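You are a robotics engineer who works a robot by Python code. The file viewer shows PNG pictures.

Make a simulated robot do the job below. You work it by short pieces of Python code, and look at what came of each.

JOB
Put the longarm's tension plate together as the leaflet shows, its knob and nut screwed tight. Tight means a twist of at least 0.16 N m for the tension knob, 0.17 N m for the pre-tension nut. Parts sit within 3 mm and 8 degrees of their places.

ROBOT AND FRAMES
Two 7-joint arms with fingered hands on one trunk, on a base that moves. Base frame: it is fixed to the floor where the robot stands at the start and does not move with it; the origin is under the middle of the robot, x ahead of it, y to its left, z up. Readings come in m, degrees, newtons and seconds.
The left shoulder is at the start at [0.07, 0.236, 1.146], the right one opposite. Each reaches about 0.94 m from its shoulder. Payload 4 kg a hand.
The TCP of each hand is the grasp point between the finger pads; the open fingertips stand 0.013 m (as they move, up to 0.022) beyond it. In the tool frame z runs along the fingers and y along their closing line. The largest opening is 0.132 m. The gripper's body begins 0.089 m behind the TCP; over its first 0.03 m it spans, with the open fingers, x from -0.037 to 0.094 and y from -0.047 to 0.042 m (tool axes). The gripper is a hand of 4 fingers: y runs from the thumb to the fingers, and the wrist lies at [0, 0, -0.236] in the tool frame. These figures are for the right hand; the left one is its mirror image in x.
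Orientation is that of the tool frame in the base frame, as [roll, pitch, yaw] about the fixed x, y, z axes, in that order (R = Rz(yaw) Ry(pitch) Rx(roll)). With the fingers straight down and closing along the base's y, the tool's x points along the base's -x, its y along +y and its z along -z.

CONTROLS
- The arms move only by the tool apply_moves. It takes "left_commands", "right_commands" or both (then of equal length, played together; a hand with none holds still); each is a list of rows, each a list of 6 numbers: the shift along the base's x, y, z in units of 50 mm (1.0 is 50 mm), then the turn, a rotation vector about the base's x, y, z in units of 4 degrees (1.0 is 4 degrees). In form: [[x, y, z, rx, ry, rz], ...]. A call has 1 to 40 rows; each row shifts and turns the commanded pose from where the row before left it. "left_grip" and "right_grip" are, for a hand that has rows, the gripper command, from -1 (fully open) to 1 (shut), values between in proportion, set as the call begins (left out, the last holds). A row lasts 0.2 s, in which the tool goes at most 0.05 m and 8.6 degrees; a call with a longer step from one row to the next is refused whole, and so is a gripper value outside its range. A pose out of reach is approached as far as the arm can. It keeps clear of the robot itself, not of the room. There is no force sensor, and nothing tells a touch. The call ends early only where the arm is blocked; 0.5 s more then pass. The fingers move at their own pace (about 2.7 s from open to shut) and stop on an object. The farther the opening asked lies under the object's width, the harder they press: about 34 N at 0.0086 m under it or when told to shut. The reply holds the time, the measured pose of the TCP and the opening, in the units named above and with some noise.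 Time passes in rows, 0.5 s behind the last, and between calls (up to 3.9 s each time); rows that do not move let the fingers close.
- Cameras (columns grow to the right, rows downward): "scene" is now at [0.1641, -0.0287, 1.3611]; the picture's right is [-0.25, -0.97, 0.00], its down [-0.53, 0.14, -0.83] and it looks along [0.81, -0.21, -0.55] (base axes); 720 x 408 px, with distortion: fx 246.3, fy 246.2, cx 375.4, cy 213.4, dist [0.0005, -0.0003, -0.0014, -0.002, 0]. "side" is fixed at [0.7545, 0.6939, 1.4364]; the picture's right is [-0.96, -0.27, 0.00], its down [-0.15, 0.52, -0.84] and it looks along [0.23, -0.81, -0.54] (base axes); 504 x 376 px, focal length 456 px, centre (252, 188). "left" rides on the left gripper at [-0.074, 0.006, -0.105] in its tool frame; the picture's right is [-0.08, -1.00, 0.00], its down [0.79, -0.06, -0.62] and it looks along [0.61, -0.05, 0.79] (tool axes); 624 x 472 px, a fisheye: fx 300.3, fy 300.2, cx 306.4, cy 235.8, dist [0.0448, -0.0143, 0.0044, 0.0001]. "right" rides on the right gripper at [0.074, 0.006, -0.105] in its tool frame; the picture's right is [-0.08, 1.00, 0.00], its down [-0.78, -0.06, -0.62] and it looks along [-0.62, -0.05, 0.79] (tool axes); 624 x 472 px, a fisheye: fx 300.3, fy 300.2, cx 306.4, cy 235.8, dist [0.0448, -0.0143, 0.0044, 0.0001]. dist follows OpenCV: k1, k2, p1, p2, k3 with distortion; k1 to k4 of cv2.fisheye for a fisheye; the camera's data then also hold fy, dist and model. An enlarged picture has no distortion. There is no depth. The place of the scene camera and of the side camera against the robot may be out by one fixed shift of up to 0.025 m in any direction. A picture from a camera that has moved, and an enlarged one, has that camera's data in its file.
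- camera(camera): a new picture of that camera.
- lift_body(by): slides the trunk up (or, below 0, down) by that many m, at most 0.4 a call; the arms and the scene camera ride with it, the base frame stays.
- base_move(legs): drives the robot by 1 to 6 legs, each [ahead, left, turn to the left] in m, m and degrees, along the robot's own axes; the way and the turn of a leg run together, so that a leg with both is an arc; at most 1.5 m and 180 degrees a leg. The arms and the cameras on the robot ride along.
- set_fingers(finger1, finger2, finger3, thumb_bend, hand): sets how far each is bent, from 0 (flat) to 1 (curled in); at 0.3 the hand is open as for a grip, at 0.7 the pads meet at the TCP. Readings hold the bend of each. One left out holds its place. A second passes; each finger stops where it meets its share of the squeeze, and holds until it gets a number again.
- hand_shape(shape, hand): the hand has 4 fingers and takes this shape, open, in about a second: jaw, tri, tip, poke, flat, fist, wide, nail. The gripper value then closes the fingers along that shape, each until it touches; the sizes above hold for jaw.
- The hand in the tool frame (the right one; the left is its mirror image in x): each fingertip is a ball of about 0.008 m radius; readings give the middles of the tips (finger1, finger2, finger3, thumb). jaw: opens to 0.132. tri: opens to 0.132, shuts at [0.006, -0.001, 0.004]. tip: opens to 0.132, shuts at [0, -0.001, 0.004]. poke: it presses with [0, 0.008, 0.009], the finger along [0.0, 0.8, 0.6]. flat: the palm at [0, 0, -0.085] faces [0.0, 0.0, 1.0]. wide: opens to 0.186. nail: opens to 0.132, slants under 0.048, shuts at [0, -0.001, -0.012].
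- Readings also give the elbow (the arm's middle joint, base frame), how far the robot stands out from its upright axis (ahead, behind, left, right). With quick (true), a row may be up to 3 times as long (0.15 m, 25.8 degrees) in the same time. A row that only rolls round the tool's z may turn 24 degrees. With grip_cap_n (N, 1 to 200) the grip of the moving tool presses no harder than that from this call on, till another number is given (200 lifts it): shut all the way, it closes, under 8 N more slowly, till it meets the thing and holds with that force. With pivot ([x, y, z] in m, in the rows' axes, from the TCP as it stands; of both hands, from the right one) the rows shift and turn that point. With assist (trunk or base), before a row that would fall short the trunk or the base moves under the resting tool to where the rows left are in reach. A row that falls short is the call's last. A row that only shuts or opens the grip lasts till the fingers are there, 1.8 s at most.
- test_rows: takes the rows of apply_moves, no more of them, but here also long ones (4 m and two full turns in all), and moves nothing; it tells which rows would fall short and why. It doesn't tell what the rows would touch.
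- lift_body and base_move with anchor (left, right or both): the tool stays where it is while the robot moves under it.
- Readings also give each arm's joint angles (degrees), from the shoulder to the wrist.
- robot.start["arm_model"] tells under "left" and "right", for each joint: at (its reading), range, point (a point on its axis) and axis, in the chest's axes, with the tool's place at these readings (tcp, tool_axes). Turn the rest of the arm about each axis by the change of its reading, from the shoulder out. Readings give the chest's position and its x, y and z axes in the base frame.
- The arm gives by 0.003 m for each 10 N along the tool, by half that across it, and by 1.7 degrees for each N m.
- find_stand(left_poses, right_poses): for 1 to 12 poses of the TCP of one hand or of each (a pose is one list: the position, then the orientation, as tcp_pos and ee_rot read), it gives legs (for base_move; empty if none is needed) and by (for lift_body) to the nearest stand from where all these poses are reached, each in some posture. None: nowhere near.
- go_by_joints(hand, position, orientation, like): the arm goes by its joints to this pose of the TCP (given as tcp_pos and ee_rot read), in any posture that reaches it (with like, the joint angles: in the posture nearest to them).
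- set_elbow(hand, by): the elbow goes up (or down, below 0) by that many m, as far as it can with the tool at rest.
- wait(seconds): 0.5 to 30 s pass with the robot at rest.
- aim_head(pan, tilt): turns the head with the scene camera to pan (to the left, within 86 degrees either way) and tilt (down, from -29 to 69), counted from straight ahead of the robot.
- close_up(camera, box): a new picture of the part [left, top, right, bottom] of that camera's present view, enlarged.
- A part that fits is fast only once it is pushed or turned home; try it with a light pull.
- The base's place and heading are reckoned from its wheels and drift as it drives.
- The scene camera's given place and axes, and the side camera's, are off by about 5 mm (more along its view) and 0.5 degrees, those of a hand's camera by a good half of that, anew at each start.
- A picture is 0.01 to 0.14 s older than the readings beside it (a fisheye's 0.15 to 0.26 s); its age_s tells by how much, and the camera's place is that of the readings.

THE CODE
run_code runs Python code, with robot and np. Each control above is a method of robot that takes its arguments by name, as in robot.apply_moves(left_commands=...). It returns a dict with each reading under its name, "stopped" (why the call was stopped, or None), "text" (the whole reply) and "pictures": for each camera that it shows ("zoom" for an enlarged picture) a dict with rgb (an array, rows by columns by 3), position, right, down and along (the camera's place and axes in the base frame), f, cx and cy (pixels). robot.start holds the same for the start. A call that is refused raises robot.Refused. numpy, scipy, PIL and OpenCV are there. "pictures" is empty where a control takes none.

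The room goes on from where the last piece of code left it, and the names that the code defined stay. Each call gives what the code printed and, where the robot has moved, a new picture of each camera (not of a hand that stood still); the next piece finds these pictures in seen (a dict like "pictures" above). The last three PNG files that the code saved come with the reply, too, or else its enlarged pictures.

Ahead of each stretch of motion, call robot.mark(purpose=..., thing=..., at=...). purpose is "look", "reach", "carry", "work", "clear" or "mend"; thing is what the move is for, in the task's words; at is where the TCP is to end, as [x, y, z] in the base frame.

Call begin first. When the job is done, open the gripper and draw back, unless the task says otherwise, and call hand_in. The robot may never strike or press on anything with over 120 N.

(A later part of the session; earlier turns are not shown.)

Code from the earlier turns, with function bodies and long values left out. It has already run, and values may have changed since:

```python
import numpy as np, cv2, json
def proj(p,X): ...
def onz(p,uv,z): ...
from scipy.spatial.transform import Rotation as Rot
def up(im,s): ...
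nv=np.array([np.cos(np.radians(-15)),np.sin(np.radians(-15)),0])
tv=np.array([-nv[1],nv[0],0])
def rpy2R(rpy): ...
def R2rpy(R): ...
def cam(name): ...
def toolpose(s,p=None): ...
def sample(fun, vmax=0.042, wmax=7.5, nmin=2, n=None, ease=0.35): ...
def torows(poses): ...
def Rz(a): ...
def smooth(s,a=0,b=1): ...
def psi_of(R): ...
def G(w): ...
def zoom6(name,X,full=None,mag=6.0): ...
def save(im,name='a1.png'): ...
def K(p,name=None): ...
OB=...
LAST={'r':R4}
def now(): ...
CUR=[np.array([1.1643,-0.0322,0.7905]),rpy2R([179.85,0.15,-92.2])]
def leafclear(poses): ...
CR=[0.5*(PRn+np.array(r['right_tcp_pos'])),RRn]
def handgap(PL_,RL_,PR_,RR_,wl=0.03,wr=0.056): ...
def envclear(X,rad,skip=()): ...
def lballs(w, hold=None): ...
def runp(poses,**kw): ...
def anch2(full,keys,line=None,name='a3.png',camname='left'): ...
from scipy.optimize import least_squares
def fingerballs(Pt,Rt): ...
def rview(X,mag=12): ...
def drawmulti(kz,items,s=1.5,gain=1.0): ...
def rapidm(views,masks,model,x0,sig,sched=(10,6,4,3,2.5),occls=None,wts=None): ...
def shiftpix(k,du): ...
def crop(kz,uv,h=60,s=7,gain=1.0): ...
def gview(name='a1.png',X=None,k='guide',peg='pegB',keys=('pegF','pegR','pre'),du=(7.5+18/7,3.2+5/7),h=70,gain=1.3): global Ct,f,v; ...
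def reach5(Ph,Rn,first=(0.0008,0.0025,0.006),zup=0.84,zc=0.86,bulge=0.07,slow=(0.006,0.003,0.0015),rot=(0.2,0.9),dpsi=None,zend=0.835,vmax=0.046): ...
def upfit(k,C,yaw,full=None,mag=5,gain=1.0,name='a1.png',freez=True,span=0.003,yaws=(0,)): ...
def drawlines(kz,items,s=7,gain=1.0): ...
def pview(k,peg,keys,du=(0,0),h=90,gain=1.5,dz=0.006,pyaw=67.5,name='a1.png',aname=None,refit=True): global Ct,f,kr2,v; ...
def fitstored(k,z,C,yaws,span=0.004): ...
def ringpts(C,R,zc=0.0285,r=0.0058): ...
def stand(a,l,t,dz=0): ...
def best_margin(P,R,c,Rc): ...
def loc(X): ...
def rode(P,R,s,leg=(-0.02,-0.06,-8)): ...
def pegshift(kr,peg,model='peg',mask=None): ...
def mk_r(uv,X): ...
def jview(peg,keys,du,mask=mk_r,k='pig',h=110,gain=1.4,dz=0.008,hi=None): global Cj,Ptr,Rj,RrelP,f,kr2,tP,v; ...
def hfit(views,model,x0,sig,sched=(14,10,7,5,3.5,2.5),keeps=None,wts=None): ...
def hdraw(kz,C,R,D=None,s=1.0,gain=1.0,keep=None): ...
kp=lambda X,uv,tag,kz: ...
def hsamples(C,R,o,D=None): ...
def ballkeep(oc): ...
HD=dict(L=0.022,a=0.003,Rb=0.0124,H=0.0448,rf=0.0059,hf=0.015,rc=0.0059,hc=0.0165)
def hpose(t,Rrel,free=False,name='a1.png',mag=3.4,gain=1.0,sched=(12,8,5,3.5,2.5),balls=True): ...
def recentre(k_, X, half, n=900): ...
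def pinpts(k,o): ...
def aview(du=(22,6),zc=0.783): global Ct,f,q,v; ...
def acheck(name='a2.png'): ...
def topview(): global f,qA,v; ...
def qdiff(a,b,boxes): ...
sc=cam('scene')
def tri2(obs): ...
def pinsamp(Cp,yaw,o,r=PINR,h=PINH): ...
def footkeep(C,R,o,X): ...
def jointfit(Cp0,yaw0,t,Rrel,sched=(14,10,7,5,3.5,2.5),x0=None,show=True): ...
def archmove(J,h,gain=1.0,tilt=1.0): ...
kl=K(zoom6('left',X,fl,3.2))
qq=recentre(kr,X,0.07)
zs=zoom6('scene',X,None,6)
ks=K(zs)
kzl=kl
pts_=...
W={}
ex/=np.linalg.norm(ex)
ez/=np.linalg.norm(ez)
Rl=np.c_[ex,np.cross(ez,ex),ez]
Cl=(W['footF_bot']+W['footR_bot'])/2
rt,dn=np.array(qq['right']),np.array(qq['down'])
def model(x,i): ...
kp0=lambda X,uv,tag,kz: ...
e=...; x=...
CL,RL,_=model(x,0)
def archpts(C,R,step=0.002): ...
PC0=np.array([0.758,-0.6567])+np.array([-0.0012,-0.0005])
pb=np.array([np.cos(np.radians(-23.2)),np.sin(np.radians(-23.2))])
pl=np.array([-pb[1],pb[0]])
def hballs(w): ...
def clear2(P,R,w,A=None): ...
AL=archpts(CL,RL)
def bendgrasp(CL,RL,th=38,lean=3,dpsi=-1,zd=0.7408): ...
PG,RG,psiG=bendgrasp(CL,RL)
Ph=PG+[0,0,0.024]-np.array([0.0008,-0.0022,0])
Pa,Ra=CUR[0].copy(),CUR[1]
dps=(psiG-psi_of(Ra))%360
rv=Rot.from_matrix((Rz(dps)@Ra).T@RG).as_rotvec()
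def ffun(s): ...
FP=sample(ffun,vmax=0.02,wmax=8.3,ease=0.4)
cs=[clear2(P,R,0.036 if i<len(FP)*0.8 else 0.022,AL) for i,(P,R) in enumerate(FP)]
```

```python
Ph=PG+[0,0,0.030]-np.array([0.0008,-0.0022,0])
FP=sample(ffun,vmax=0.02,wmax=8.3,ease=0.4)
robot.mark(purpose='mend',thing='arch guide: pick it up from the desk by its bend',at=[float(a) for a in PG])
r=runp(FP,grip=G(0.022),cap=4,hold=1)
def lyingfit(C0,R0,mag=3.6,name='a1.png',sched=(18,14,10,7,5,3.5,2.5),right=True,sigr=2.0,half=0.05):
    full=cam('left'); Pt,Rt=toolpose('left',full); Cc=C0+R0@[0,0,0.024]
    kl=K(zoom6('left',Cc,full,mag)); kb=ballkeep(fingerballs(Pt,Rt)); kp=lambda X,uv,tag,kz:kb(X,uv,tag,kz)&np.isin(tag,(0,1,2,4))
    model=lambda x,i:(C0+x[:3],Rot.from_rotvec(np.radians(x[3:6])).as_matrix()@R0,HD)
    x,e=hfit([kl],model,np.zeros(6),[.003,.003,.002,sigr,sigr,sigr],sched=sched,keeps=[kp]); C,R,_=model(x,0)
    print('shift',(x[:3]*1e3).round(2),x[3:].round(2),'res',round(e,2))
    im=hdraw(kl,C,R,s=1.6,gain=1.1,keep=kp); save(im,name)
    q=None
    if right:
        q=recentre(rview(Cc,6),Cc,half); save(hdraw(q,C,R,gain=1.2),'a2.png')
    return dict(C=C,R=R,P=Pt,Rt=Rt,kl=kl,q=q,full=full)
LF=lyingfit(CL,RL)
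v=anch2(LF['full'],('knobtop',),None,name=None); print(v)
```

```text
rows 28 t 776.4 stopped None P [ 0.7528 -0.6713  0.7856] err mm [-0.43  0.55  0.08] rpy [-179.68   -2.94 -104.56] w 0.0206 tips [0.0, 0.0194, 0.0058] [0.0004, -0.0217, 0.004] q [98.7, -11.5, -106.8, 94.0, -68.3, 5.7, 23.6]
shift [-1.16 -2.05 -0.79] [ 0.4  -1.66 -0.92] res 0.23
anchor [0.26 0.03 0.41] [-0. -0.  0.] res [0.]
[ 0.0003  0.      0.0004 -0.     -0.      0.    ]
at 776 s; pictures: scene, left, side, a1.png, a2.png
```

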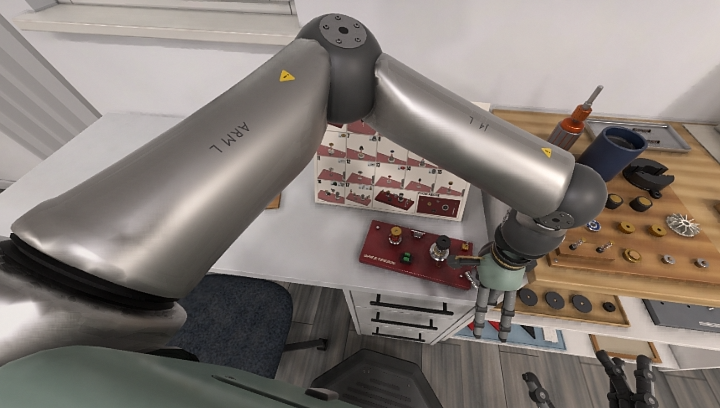

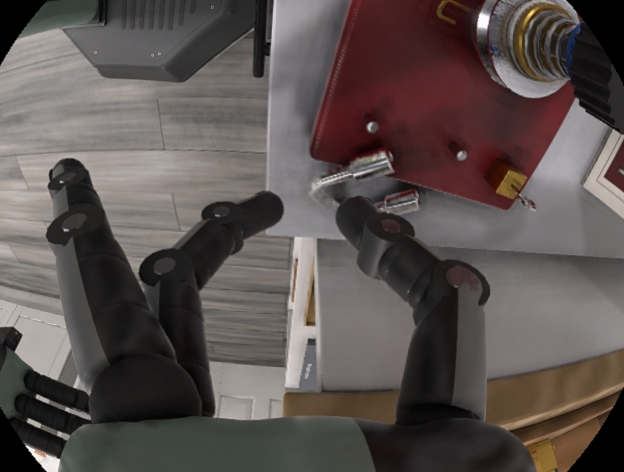

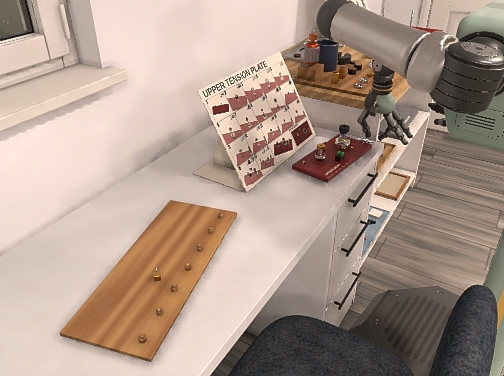

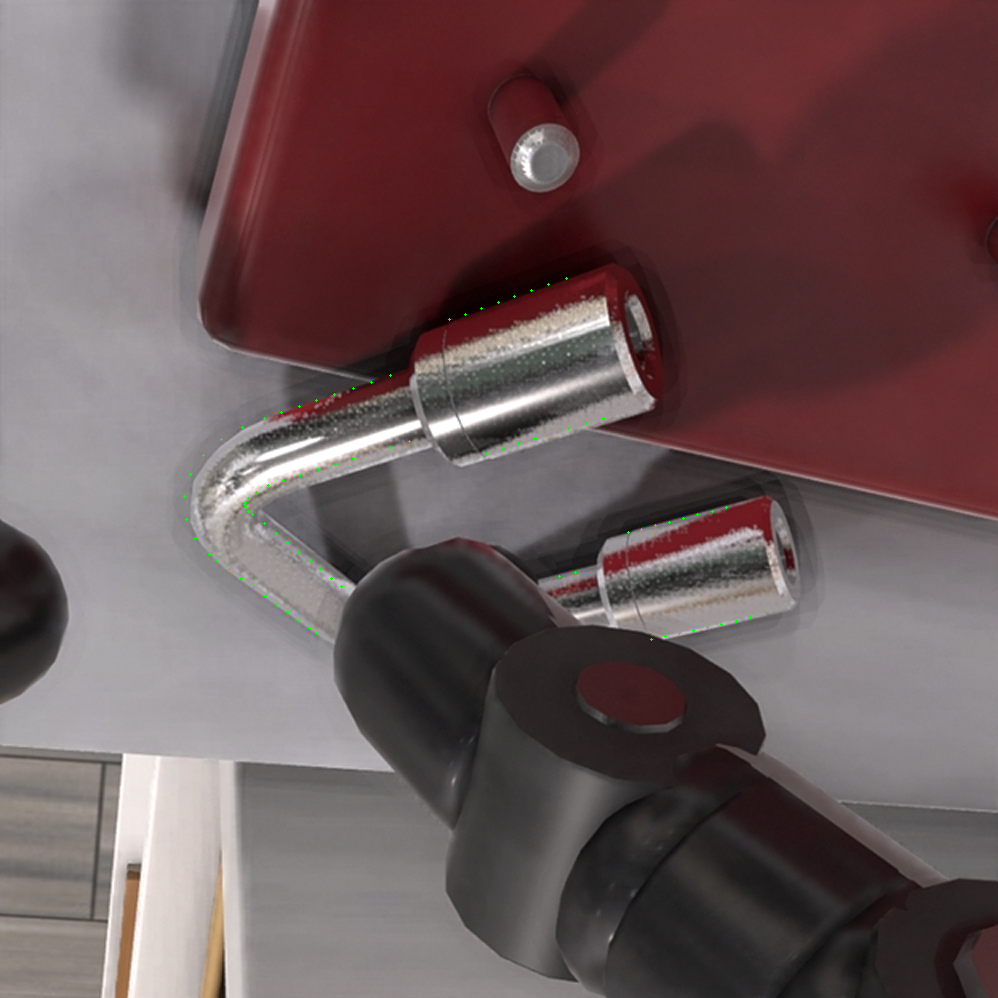

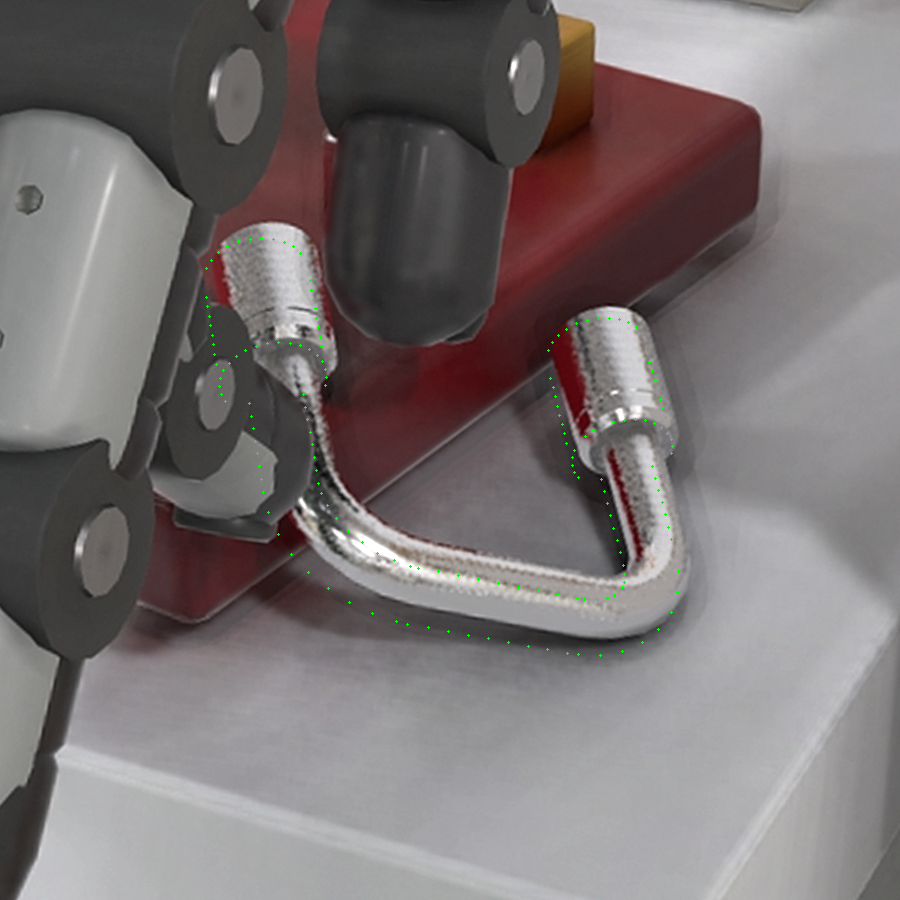

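```python
kl=LF['kl']
e1,e2=onz(kl,(240/1.6,350/1.6),0.7605),onz(kl,(990/1.6,517/1.6),0.7605); print(e1,e2,[(e[:2]-PC0)@pl for e in (e1,e2)])
PC0=PC0+pl*((e1[:2]-PC0)@pl+(e2[:2]-PC0)@pl)/2
CL2,RL2=LF['C'],LF['R']; AL=archpts(CL2,RL2); print('lowest',(AL[:,2]-AL[:,3]).min())
PG,RG2,psiG=bendgrasp(CL2,RL2,zd=0.7406); print(PG,psiG,LF['P'])
for dy in (0,-0.001,0.001):
  for dx in (0,0.001,0.002):
    P=PG+LF['Rt']@[dx,dy,0]; c=[clear2(P+[0,0,dz],LF['Rt'],0.0235,AL) for dz in (0,0.004,0.008,0.012)]; print(dx,dy,{k:min(ci[k] for ci in c) for k in c[0]})
```

```text
[ 0.7595 -0.6578  0.7605] [ 0.828  -0.6877  0.7605] [np.float64(0.00048675996489292356), np.float64(-2.7712878131292204e-05)]
lowest 0.73918493580908
[ 0.7531 -0.6753  0.7553] 255.02084447328528 [ 0.7528 -0.6713  0.7856]
0 0 {'plate': 4.2, 'desk': 0.2, 'bench': 20.4, 'parts': 26.2, 'arch': 3.2, 'rhand': 85.7}
0.001 0 {'plate': 5.2, 'desk': 0.2, 'bench': 19.6, 'parts': 27.2, 'arch': 4.1, 'rhand': 85.6}
0.002 0 {'plate': 6.2, 'desk': 0.3, 'bench': 18.9, 'parts': 28.1, 'arch': 3.7, 'rhand': 85.6}
0 -0.001 {'plate': 4.1, 'desk': 0.2, 'bench': 20.4, 'parts': 26.4, 'arch': 3.3, 'rhand': 86.5}
0.001 -0.001 {'plate': 5.1, 'desk': 0.3, 'bench': 19.7, 'parts': 27.4, 'arch': 4.3, 'rhand': 86.4}
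0.002 -0.001 {'plate': 6.1, 'desk': 0.3, 'bench': 18.9, 'parts': 28.3, 'arch': 4.5, 'rhand': 86.4}
0 0.001 {'plate': 4.4, 'desk': 0.2, 'bench': 20.4, 'parts': 26.0, 'arch': 2.7, 'rhand': 84.9}
0.001 0.001 {'plate': 5.4, 'desk': 0.2, 'bench': 19.6, 'parts': 27.0, 'arch': 3.5, 'rhand': 84.8}
0.002 0.001 {'plate': 6.4, 'desk': 0.3, 'bench': 18.9, 'parts': 28.0, 'arch': 3.0, 'rhand': 84.8}
at 776 s; pictures: none, as the robot has not moved
```

```python
Pa=CUR[0].copy(); d=PG+LF['Rt']@[0.001,-0.0005,0]-LF['P']
poses=sample(lambda s:(Pa+np.r_[d[:2]*smooth(s,0,0.45),d[2]*s],CUR[1]),vmax=0.006,ease=0.4)
r=runp(poses,hold=0)
LF=lyingfit(CL2,RL2,mag=3.2,sched=(10,7,5,3.5,2.5))
print('TCP-PG mm in tool',(LF['Rt'].T@(LF['P']-PG)*1e3).round(1))
```

```text
rows 7 t 778.1 stopped None P [ 0.7536 -0.6788  0.7545] err mm [-0.19 -1.85 -0.77] rpy [-179.7    -2.89 -104.47] w 0.0206 tips [0.0, 0.0194, 0.0058] [0.0004, -0.0217, 0.004] q [95.7, -13.2, -109.6, 90.6, -66.4, 3.8, 21.9]
shift [1.31 0.87 0.52] [1.06 0.01 0.89] res 0.31
TCP-PG mm in tool [ 3.2 -1.3  1. ]
at 778 s; pictures: scene, left, side, a1.png, a2.png
```

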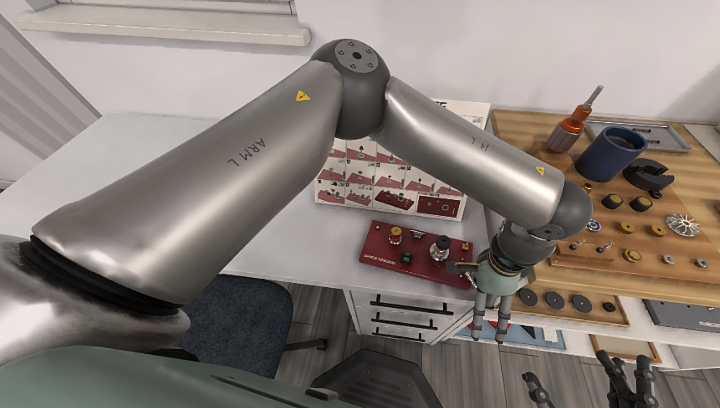

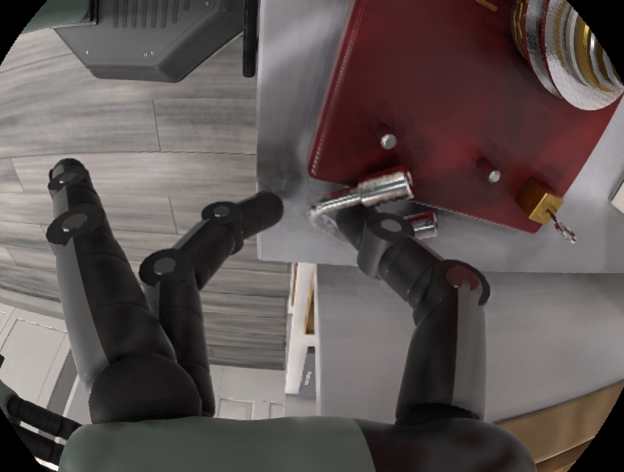

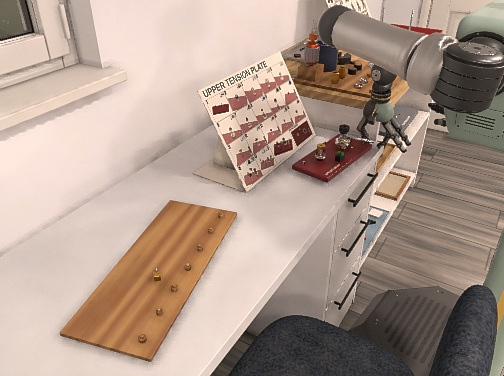

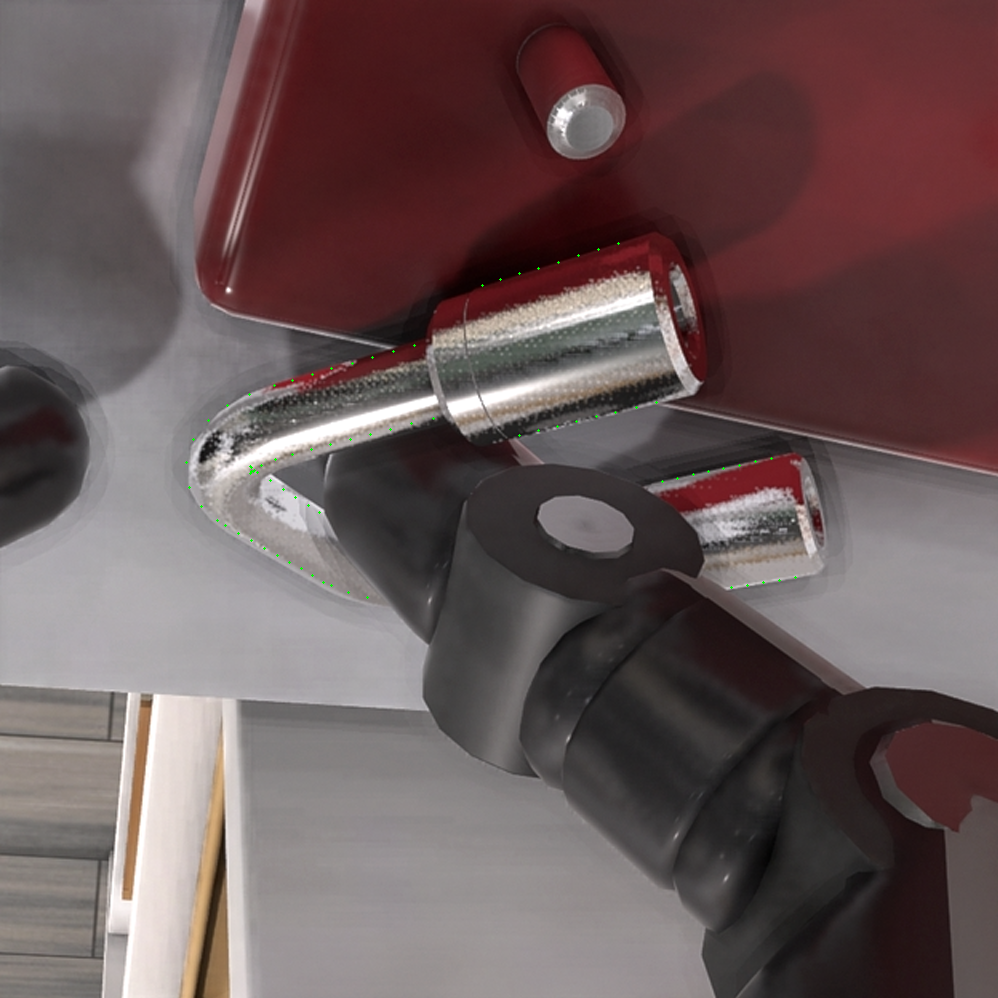

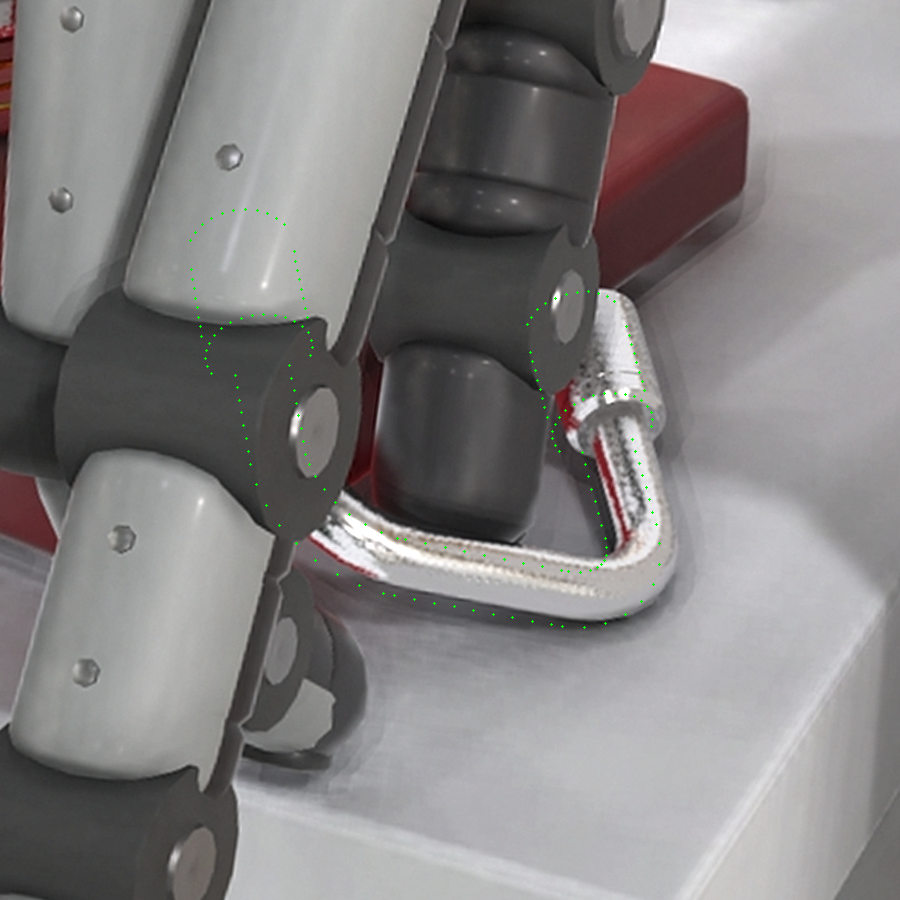

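```python
Pa=CUR[0].copy(); d=LF['Rt']@[-0.0035,0.0005,0]; d[2]=0.0002
poses=[(Pa,CUR[1]),(Pa+d*0.7,CUR[1])]+[(Pa+d,CUR[1])]*7
r=runp(poses,grip=1.0,cap=4)
LF2=lyingfit(LF['C'],LF['R'],mag=3.2,sigr=6)
def inarch(F):
    tp=np.array(LAST['r']['left_fingertips'])[[1,3]]; X=F['P']+tp@F['Rt'].T; print('balls in arch frame',((X-F['C'])@F['R']*1e3).round(1).tolist(),'up',F['R'][:,2].round(2),'span',F['R'][:,0].round(2))
inarch(LF2)
```

```text
rows 8 t 780.1 stopped None P [ 0.7542 -0.6747  0.7558] err mm [ 0.05 -1.22  0.29] rpy [-179.68   -2.93 -104.54] w 0.0 tips [0.0005, 0.005, 0.0065] [-0.0002, -0.008, 0.0038] q [95.7, -12.6, -109.6, 91.5, -66.4, 3.5, 22.2]
shift [-4.02  0.48  1.32] [ 0.13  1.19 -1.52] res 0.27
balls in arch frame [[-14.7, -7.1, 46.9], [-8.5, -4.9, 35.4]] up [-0.9  -0.32 -0.28] span [ 0.41 -0.82 -0.39]
at 780 s; pictures: scene, left, side, a1.png, a2.png
```

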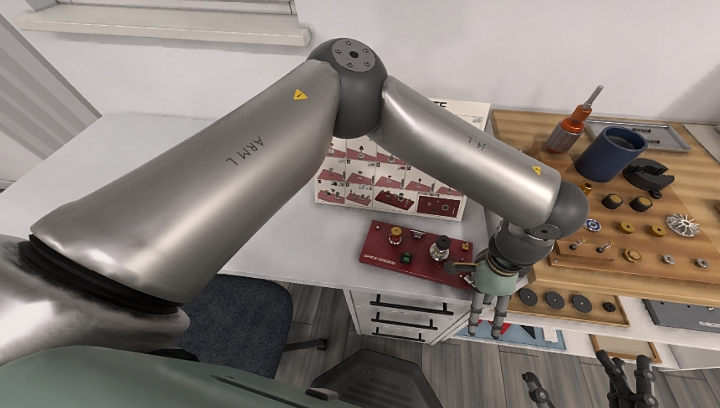

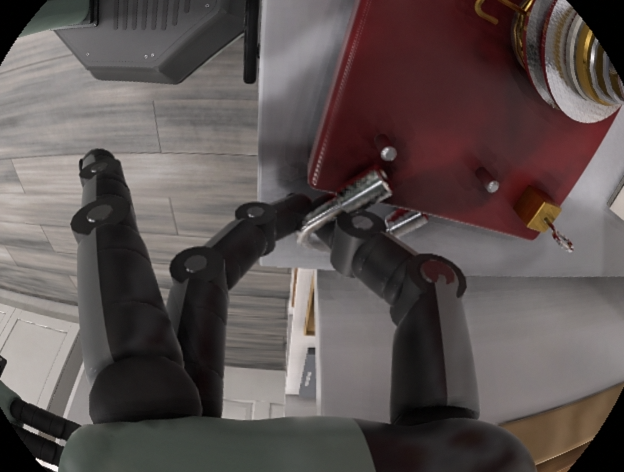

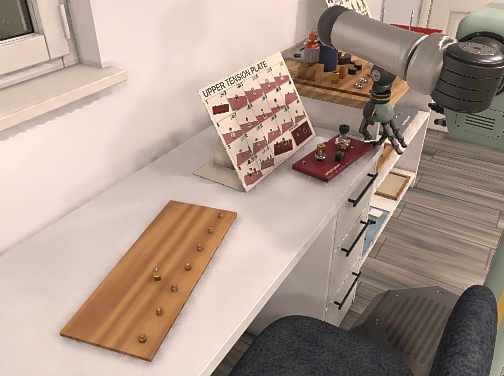

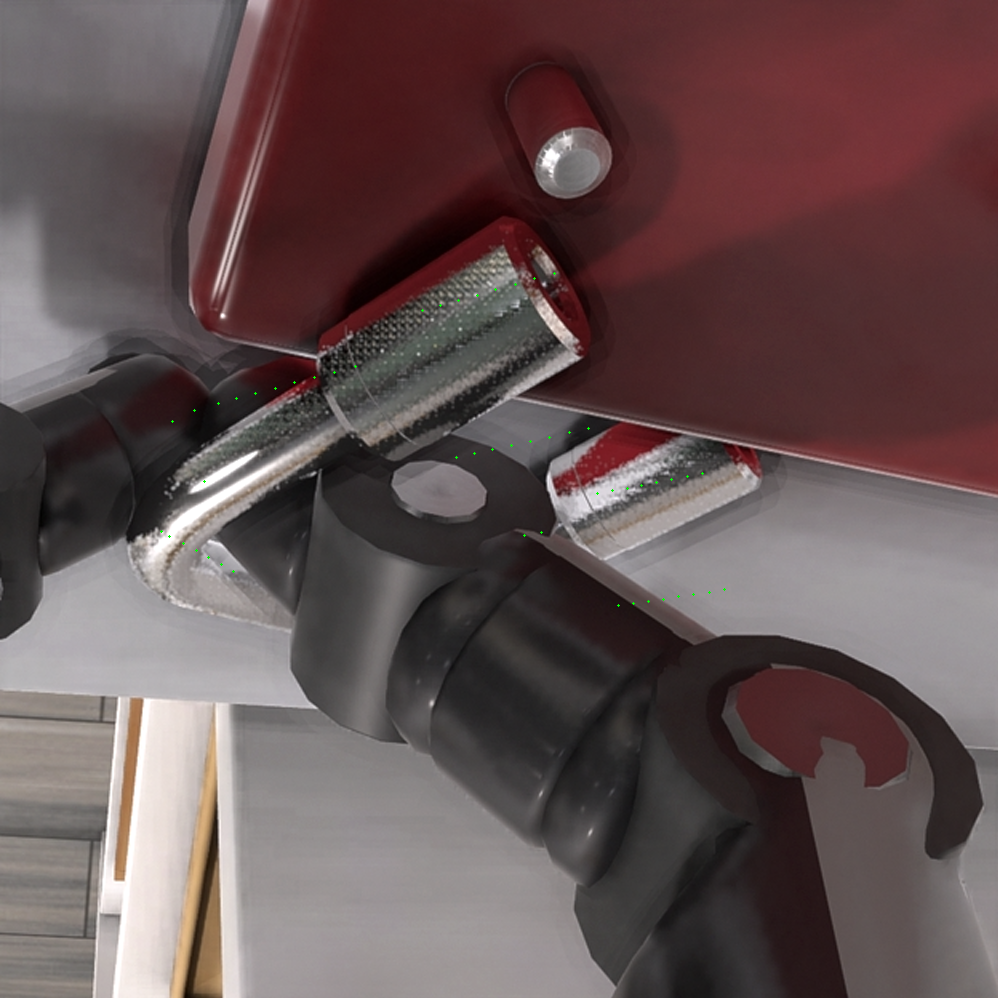

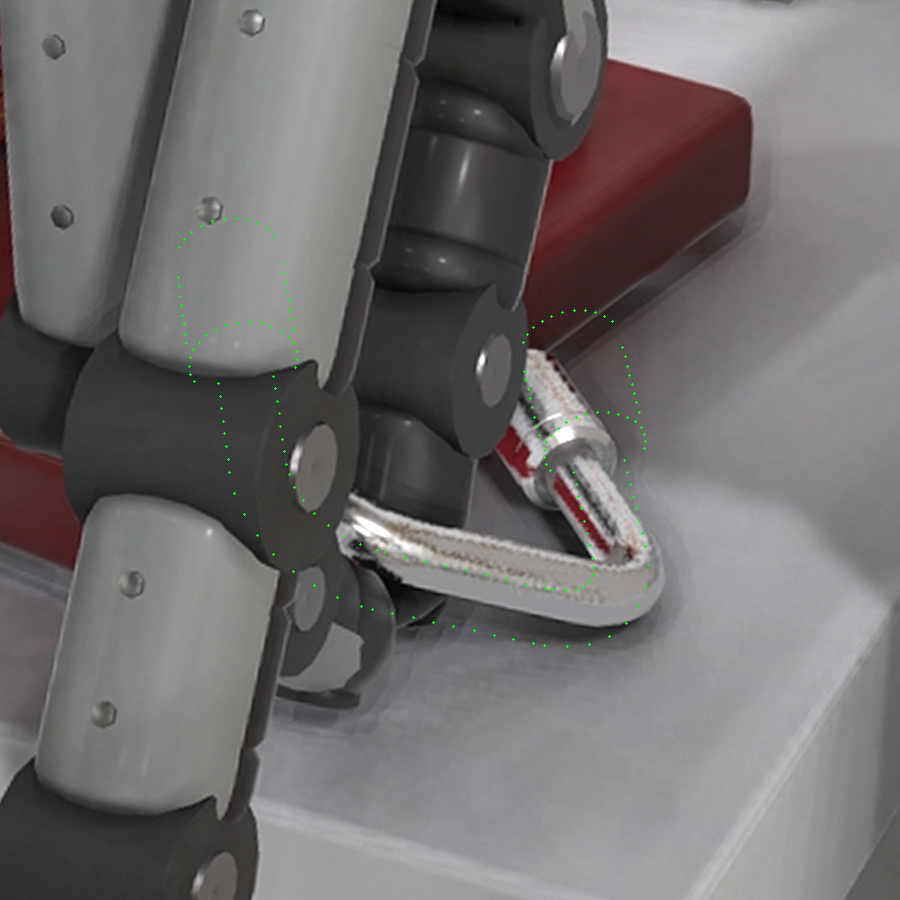

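```python
Pa=CUR[0].copy(); Ra=CUR[1]
Pb=Pa+np.array([0.034,-0.001,0.066])
poses=sample(lambda s:(Pa+np.r_[(Pb-Pa)[:2]*smooth(s,0.08,0.8),(Pb-Pa)[2]*s],Ra),vmax=0.0055,ease=0.35)
cs=[clear2(P,R,0.0) for P,R in poses[2:]]; print(len(poses),{k:min(c[k] for c in cs) for k in cs[0]})
r=runp(poses,cap=8,hold=1)
P_,R_=now(); Xc_=P_+[0,0,-0.02]
fl=cam('left'); kl=K(zoom6('left',Xc_,fl,2.8)); save(up(kl['rgb'],1.6),'a1.png')
qq=recentre(rview(Xc_,5),Xc_,0.06); save(np.clip(qq['rgb']*1.2,0,255).astype(np.uint8),'a2.png')
```

```text
18 {'plate': 4.6, 'desk': 5.9, 'bench': 25.7, 'parts': 23.3, 'rhand': 87.2}
rows 18 t 783.8 stopped None P [ 0.7882 -0.6759  0.8204] err mm [ 0.05 -1.4  -1.11] rpy [-179.68   -2.93 -104.61] w 0.0 tips [0.0003, 0.0016, 0.005] [0.0001, -0.0074, 0.0027] q [103.1, -8.8, -105.4, 92.1, -69.4, 10.9, 19.5]
at 784 s; pictures: scene, left, side, a1.png, a2.png
```

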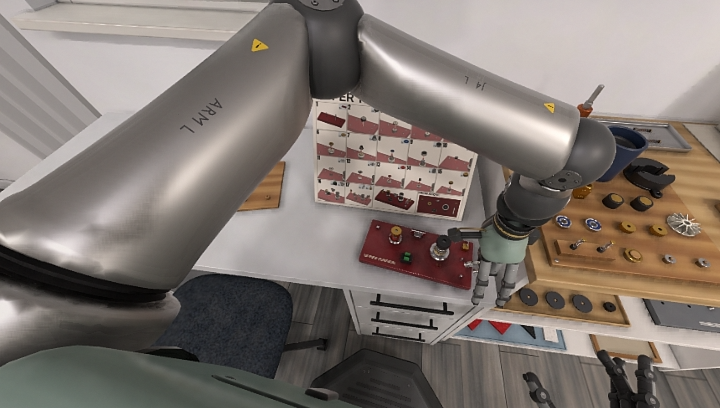

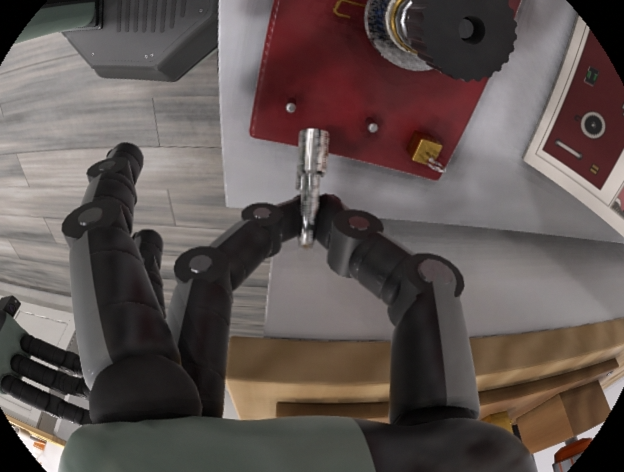

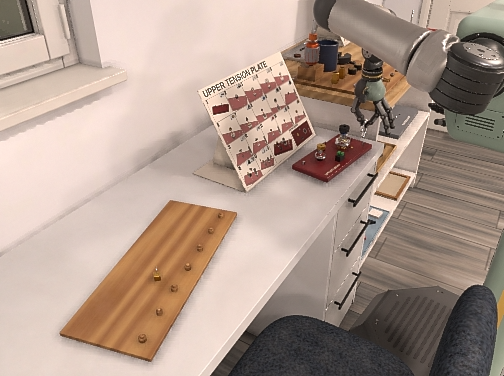

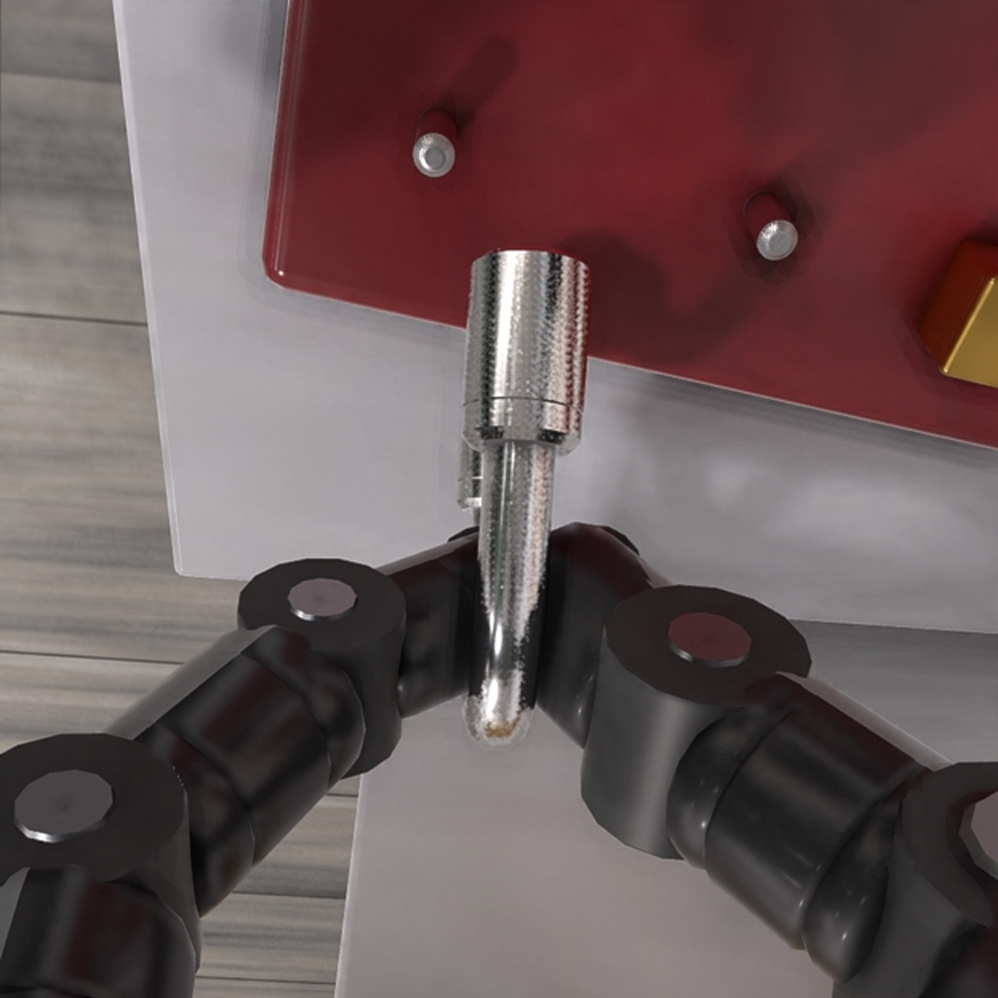

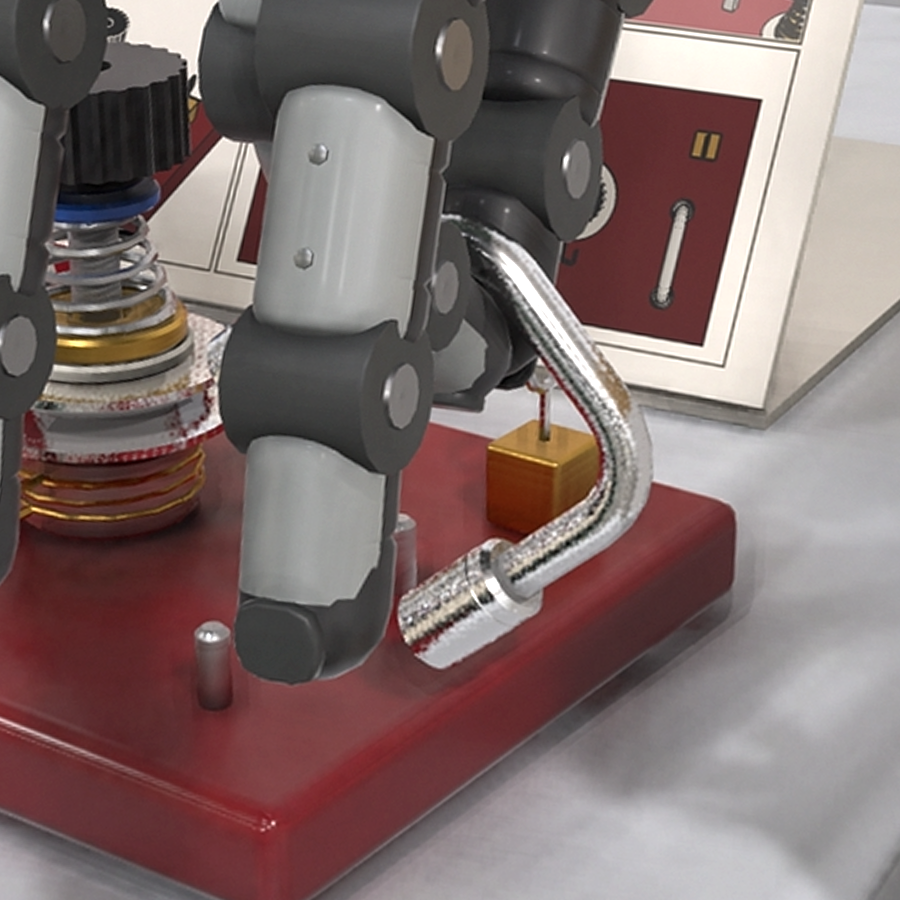

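```python
def hangfit(phi0,mag=2.8,right=True,half=0.06,shift0=(0,0,0),C0=None,R0=None,sched=(22,18,14,10,7,5,3.5,2.5),rmag=5):
    full=cam('left'); Pt,Rt=toolpose('left',full)
    if C0 is None:
        xh=Rt[:,0].copy(); xh[2]=0; xh/=np.linalg.norm(xh); zz=np.array([0,0,1.]); p=np.radians(phi0)
        ex=xh*np.cos(p)-zz*np.sin(p); ez=xh*np.sin(p)+zz*np.cos(p); R0=np.c_[ex,np.cross(ez,ex),ez]
        C0=Pt+Rt@[0,-0.002,0.003]-R0@[-0.0096,0,0.0324]+np.array(shift0)
    Cc=C0+R0@[0,0,0.024]
    kl=K(zoom6('left',Cc,full,mag)); kb=ballkeep(fingerballs(Pt,Rt)); kp=lambda X,uv,tag,kz:(kb(X,uv,tag,kz)|((X-C0)@R0[:,0]<-0.012))&np.isin(tag,(0,1,2,3,5))&((X-C0)@R0[:,0]<0)
    q=recentre(rview(Cc,rmag),Cc,half,n=700); kq=lambda X,uv,tag,kz:np.isin(tag,(0,1,2,4))&((X-C0)@R0[:,0]>-0.008)
    rt,dn=np.array(q['right']),np.array(q['down'])
    model=lambda x,i:(C0+x[:3]+(0 if i==0 else rt*x[6]+dn*x[7]),Rot.from_rotvec(np.radians(x[3:6])).as_matrix()@R0,HD)
    x,e=hfit([kl,q][:1+right],model,np.zeros(8),[.003,.003,.003,6,6,6,.001,.001],sched=sched,keeps=[kp,kq]); C,R,_=model(x,0)
    print('x',(x[:3]*1e3).round(1),x[3:6].round(1),(x[6:]*1e3).round(1),'res',round(e,2),'in-plane tilt',round(np.degrees(np.arcsin(-R[2,0])),1),'off-plane',round(np.degrees(np.arcsin(R[2,1])),1),'yaw of normal',round(np.degrees(np.arctan2(R[1,1],R[0,1])),1))
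    save(hdraw(kl,C,R,s=1.6,gain=1.1,keep=kp),'a1.png'); save(hdraw(q,*model(x,1)[:2],s=1.3,gain=1.2),'a2.png')
    F=dict(C=C,R=R,P=Pt,Rt=Rt,kl=kl,q=q); inarch(F); return F
HF=hangfit(60)
```

```text
x [ 2.8 -0.7 -4.6] [ -2.1 -11.5   8. ] [ 0.4 -1.9] res 0.27 in-plane tilt 58.1 off-plane 11.7 yaw of normal -6.6
balls in arch frame [[-13.4, -4.1, 33.8], [-13.4, 5.1, 34.9]] up [-0.2  -0.85  0.49] span [ 0.12 -0.52 -0.85]
at 784 s; pictures: a1.png, a2.png
```

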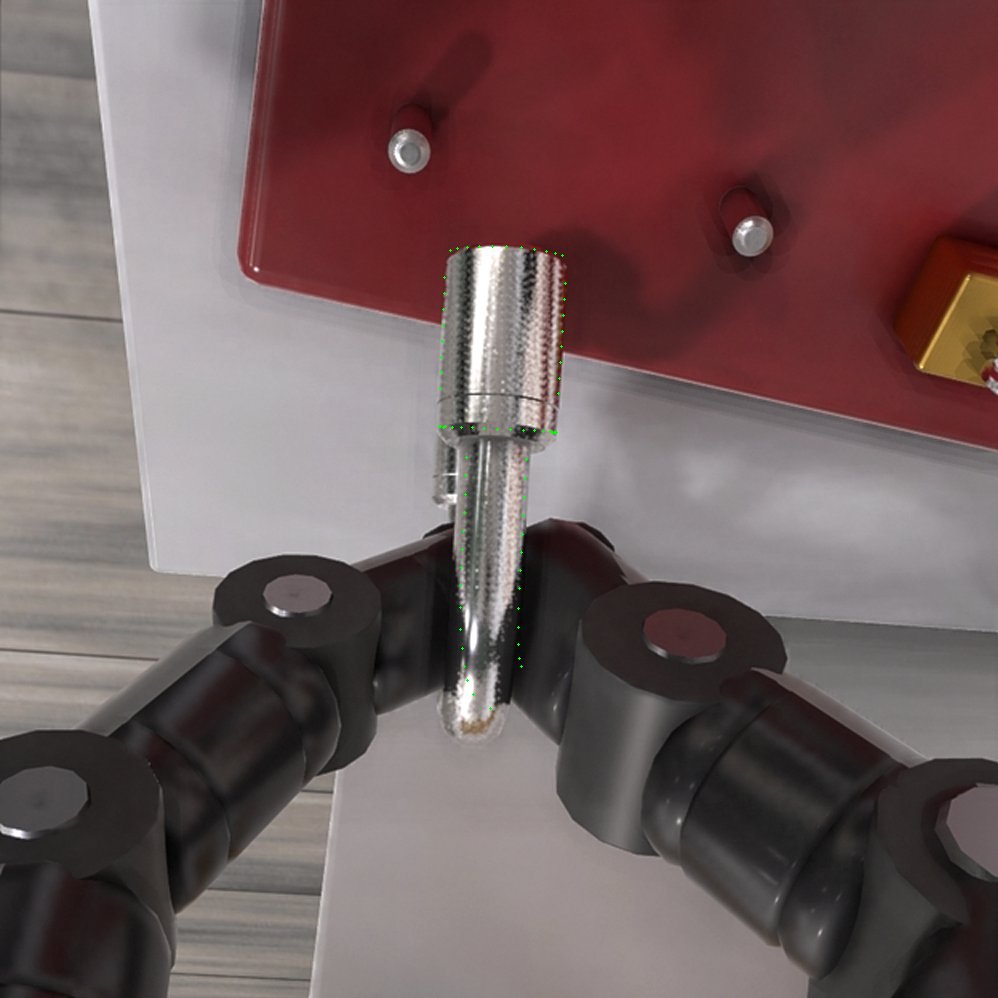

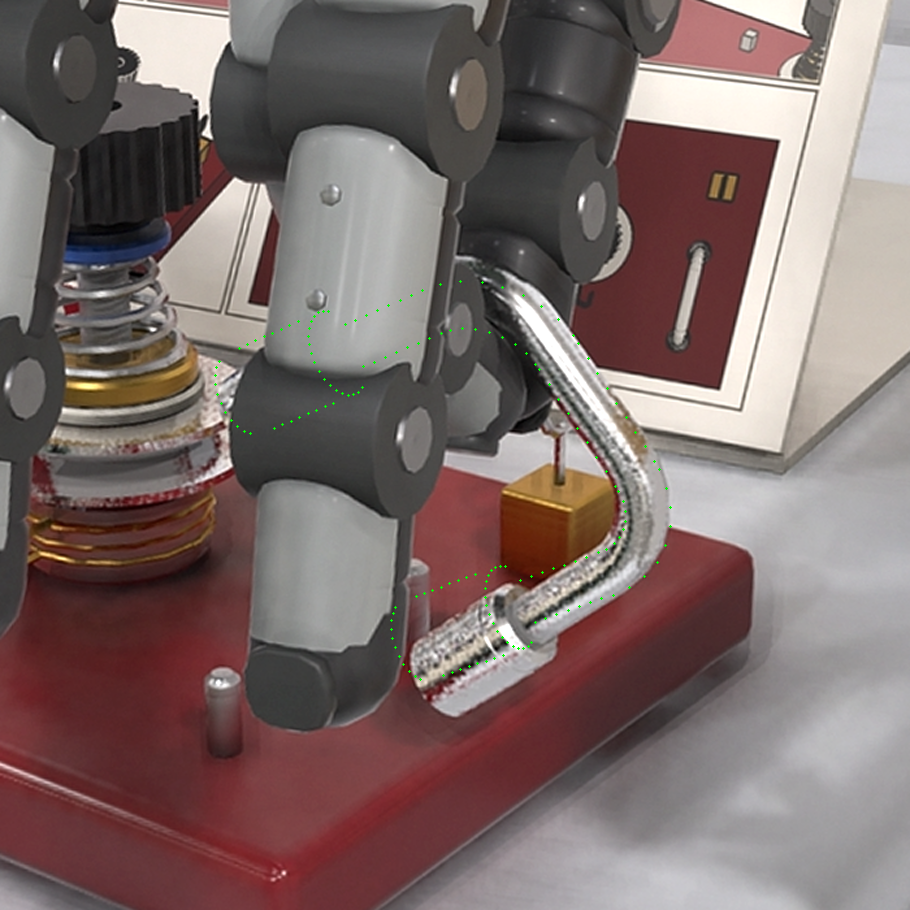

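```python
obs=[(HF['q'],1.3,[0.022,0,0],(435,680)),(HF['q'],1.3,[0.022,0,0.0165],(530,620)),(HF['q'],1.3,[0.0184,0,0.0412],(643,520)),(HF['q'],1.3,[-0.0096,0,0.0448],(518,305)),
     (HF['kl'],1.6,[-0.022,0,0],(506,252)),(HF['kl'],1.6,[-0.022,0,0.0165],(498,437)),(HF['kl'],1.6,[0.022,0,0.0165],(475,490)),(HF['kl'],1.6,[0.0,0,0.0448],(470,712))]
def pnp(obs,C0,R0):
    def res(x):
        R=Rot.from_rotvec(x[3:]).as_matrix()@R0
        return np.concatenate([np.array(proj(k,C0+x[:3]+R@np.array(p)))-np.array(uv)/s for k,s,p,uv in obs]+[x[:3]*300])
    s=least_squares(res,np.zeros(6)); print(np.round(s.fun,1)); return C0+s.x[:3],Rot.from_rotvec(s.x[3:]).as_matrix()@R0
C0,R0=pnp(obs,HF['C'],HF['R'])
HF=hangfit(0,C0=C0,R0=R0,sched=(10,7,5,3.5,2.5))
```

```text
[ 2.4 -3.3 -6.7  0.6 -4.1 -7.7  6.8  9.9  0.1  4.6 -0.3 -6.6 -1.1  5.6  0.6 -1.  -1.9 -1.   0.4]
x [ 0.1 -0.5 -1.1] [ 1.8 -0.5  0.9] [-0.3 -0.8] res 0.23 in-plane tilt 50.3 off-plane -0.1 yaw of normal -13.4
balls in arch frame [[-9.1, -1.9, 31.3], [-11.0, 7.1, 32.7]] up [-0.18 -0.75  0.64] span [-0.15 -0.62 -0.77]
at 784 s; pictures: a1.png, a2.png
```

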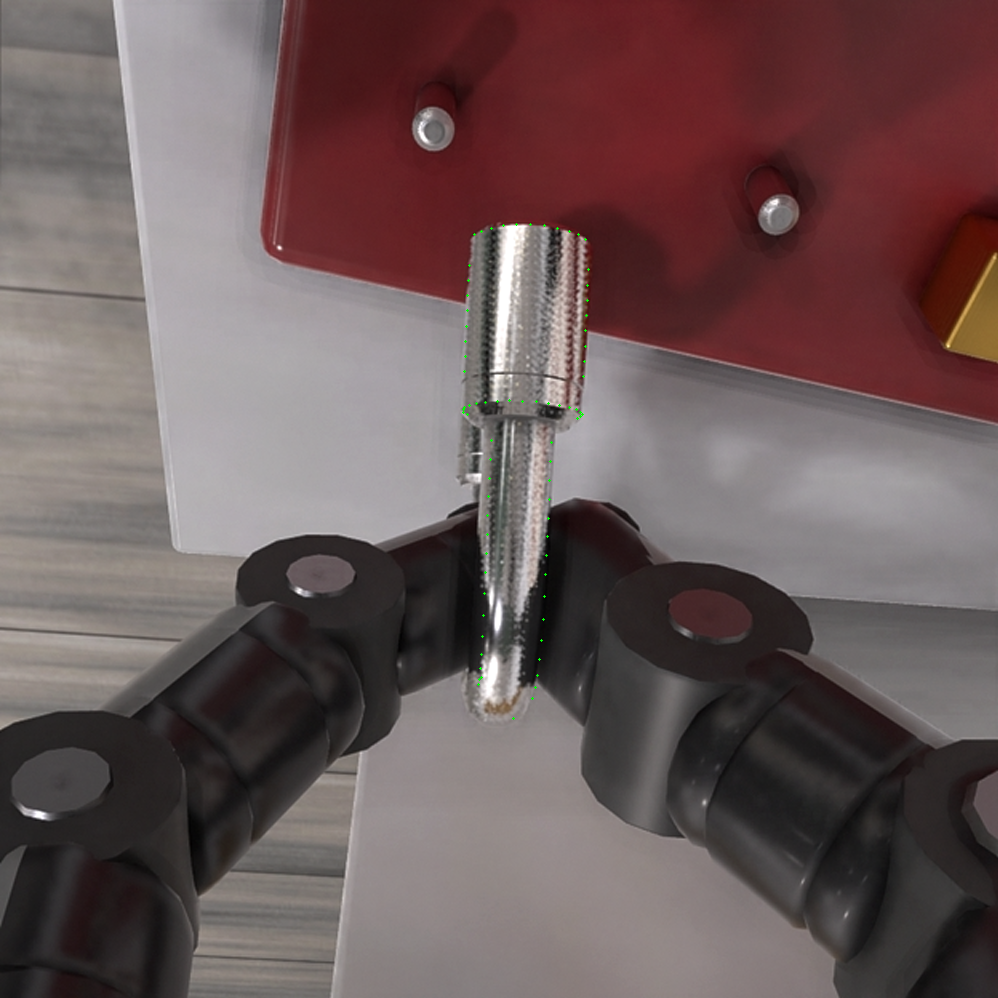

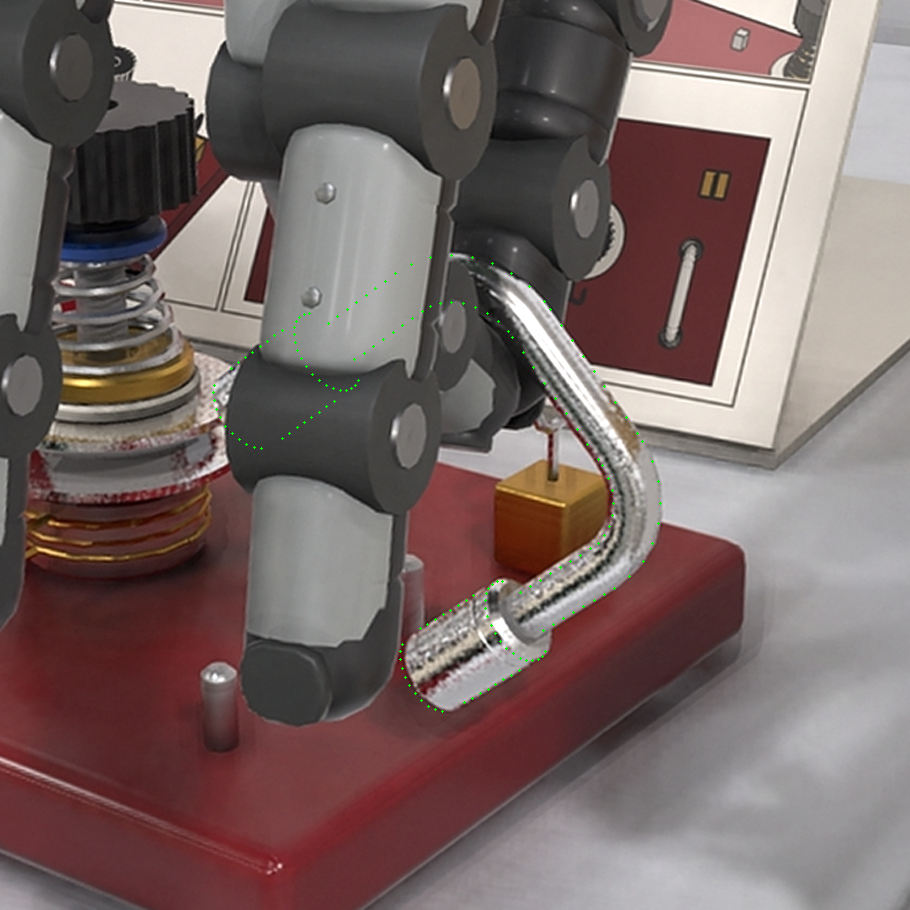

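```python
oR=np.array(HF['q']['position']); print('right cam',oR,'scene',sc['position'])
def los(o,X):
    s=np.linspace(0,0.97,120)[:,None]; Q=o+(X-o)*s; return envclear(Q,np.zeros(len(Q)),('desk',))
for S in [(0.93,-0.31),(0.92,-0.33),(0.95,-0.33),(0.91,-0.30),(0.96,-0.30),(0.94,-0.27)]:
    X=np.r_[S,0.765]; d=X-oR
    print(S,'edge',round(X@nv-0.879,3),'plate',round((X[:2]-PC0)@pl-0.272,3),'dir',round(np.degrees(np.arctan2(d[1],d[0]))),'dist',round(np.linalg.norm(d),2),los(oR,X),los(oR,X-[0,0,0.02]))
kr_=rview(np.array([0.93,-0.31,0.76]),4); save(up(kr_['rgb'],1.5),'a1.png')
```

```text
right cam [ 0.4789 -0.7415  0.9347] scene [ 0.5901 -0.421   1.3228]
(0.93, -0.31) edge 0.1 plate 0.115 dir 44 dist 0.65 (0.0388, 'plate') (0.0256, 'plate')
(0.92, -0.33) edge 0.095 plate 0.093 dir 43 dist 0.63 (0.032, 'plate') (0.0176, 'plate')
(0.95, -0.33) edge 0.124 plate 0.105 dir 41 dist 0.65 (0.034, 'plate') (0.0185, 'plate')
(0.91, -0.3) edge 0.078 plate 0.116 dir 46 dist 0.64 (0.0479, 'plate') (0.0385, 'plate')
(0.96, -0.3) edge 0.126 plate 0.136 dir 43 dist 0.67 (0.0413, 'plate') (0.0264, 'plate')
(0.94, -0.27) edge 0.099 plate 0.156 dir 46 dist 0.68 (0.0541, 'plate') (0.0434, 'plate')
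at 784 s; pictures: a1.png
```

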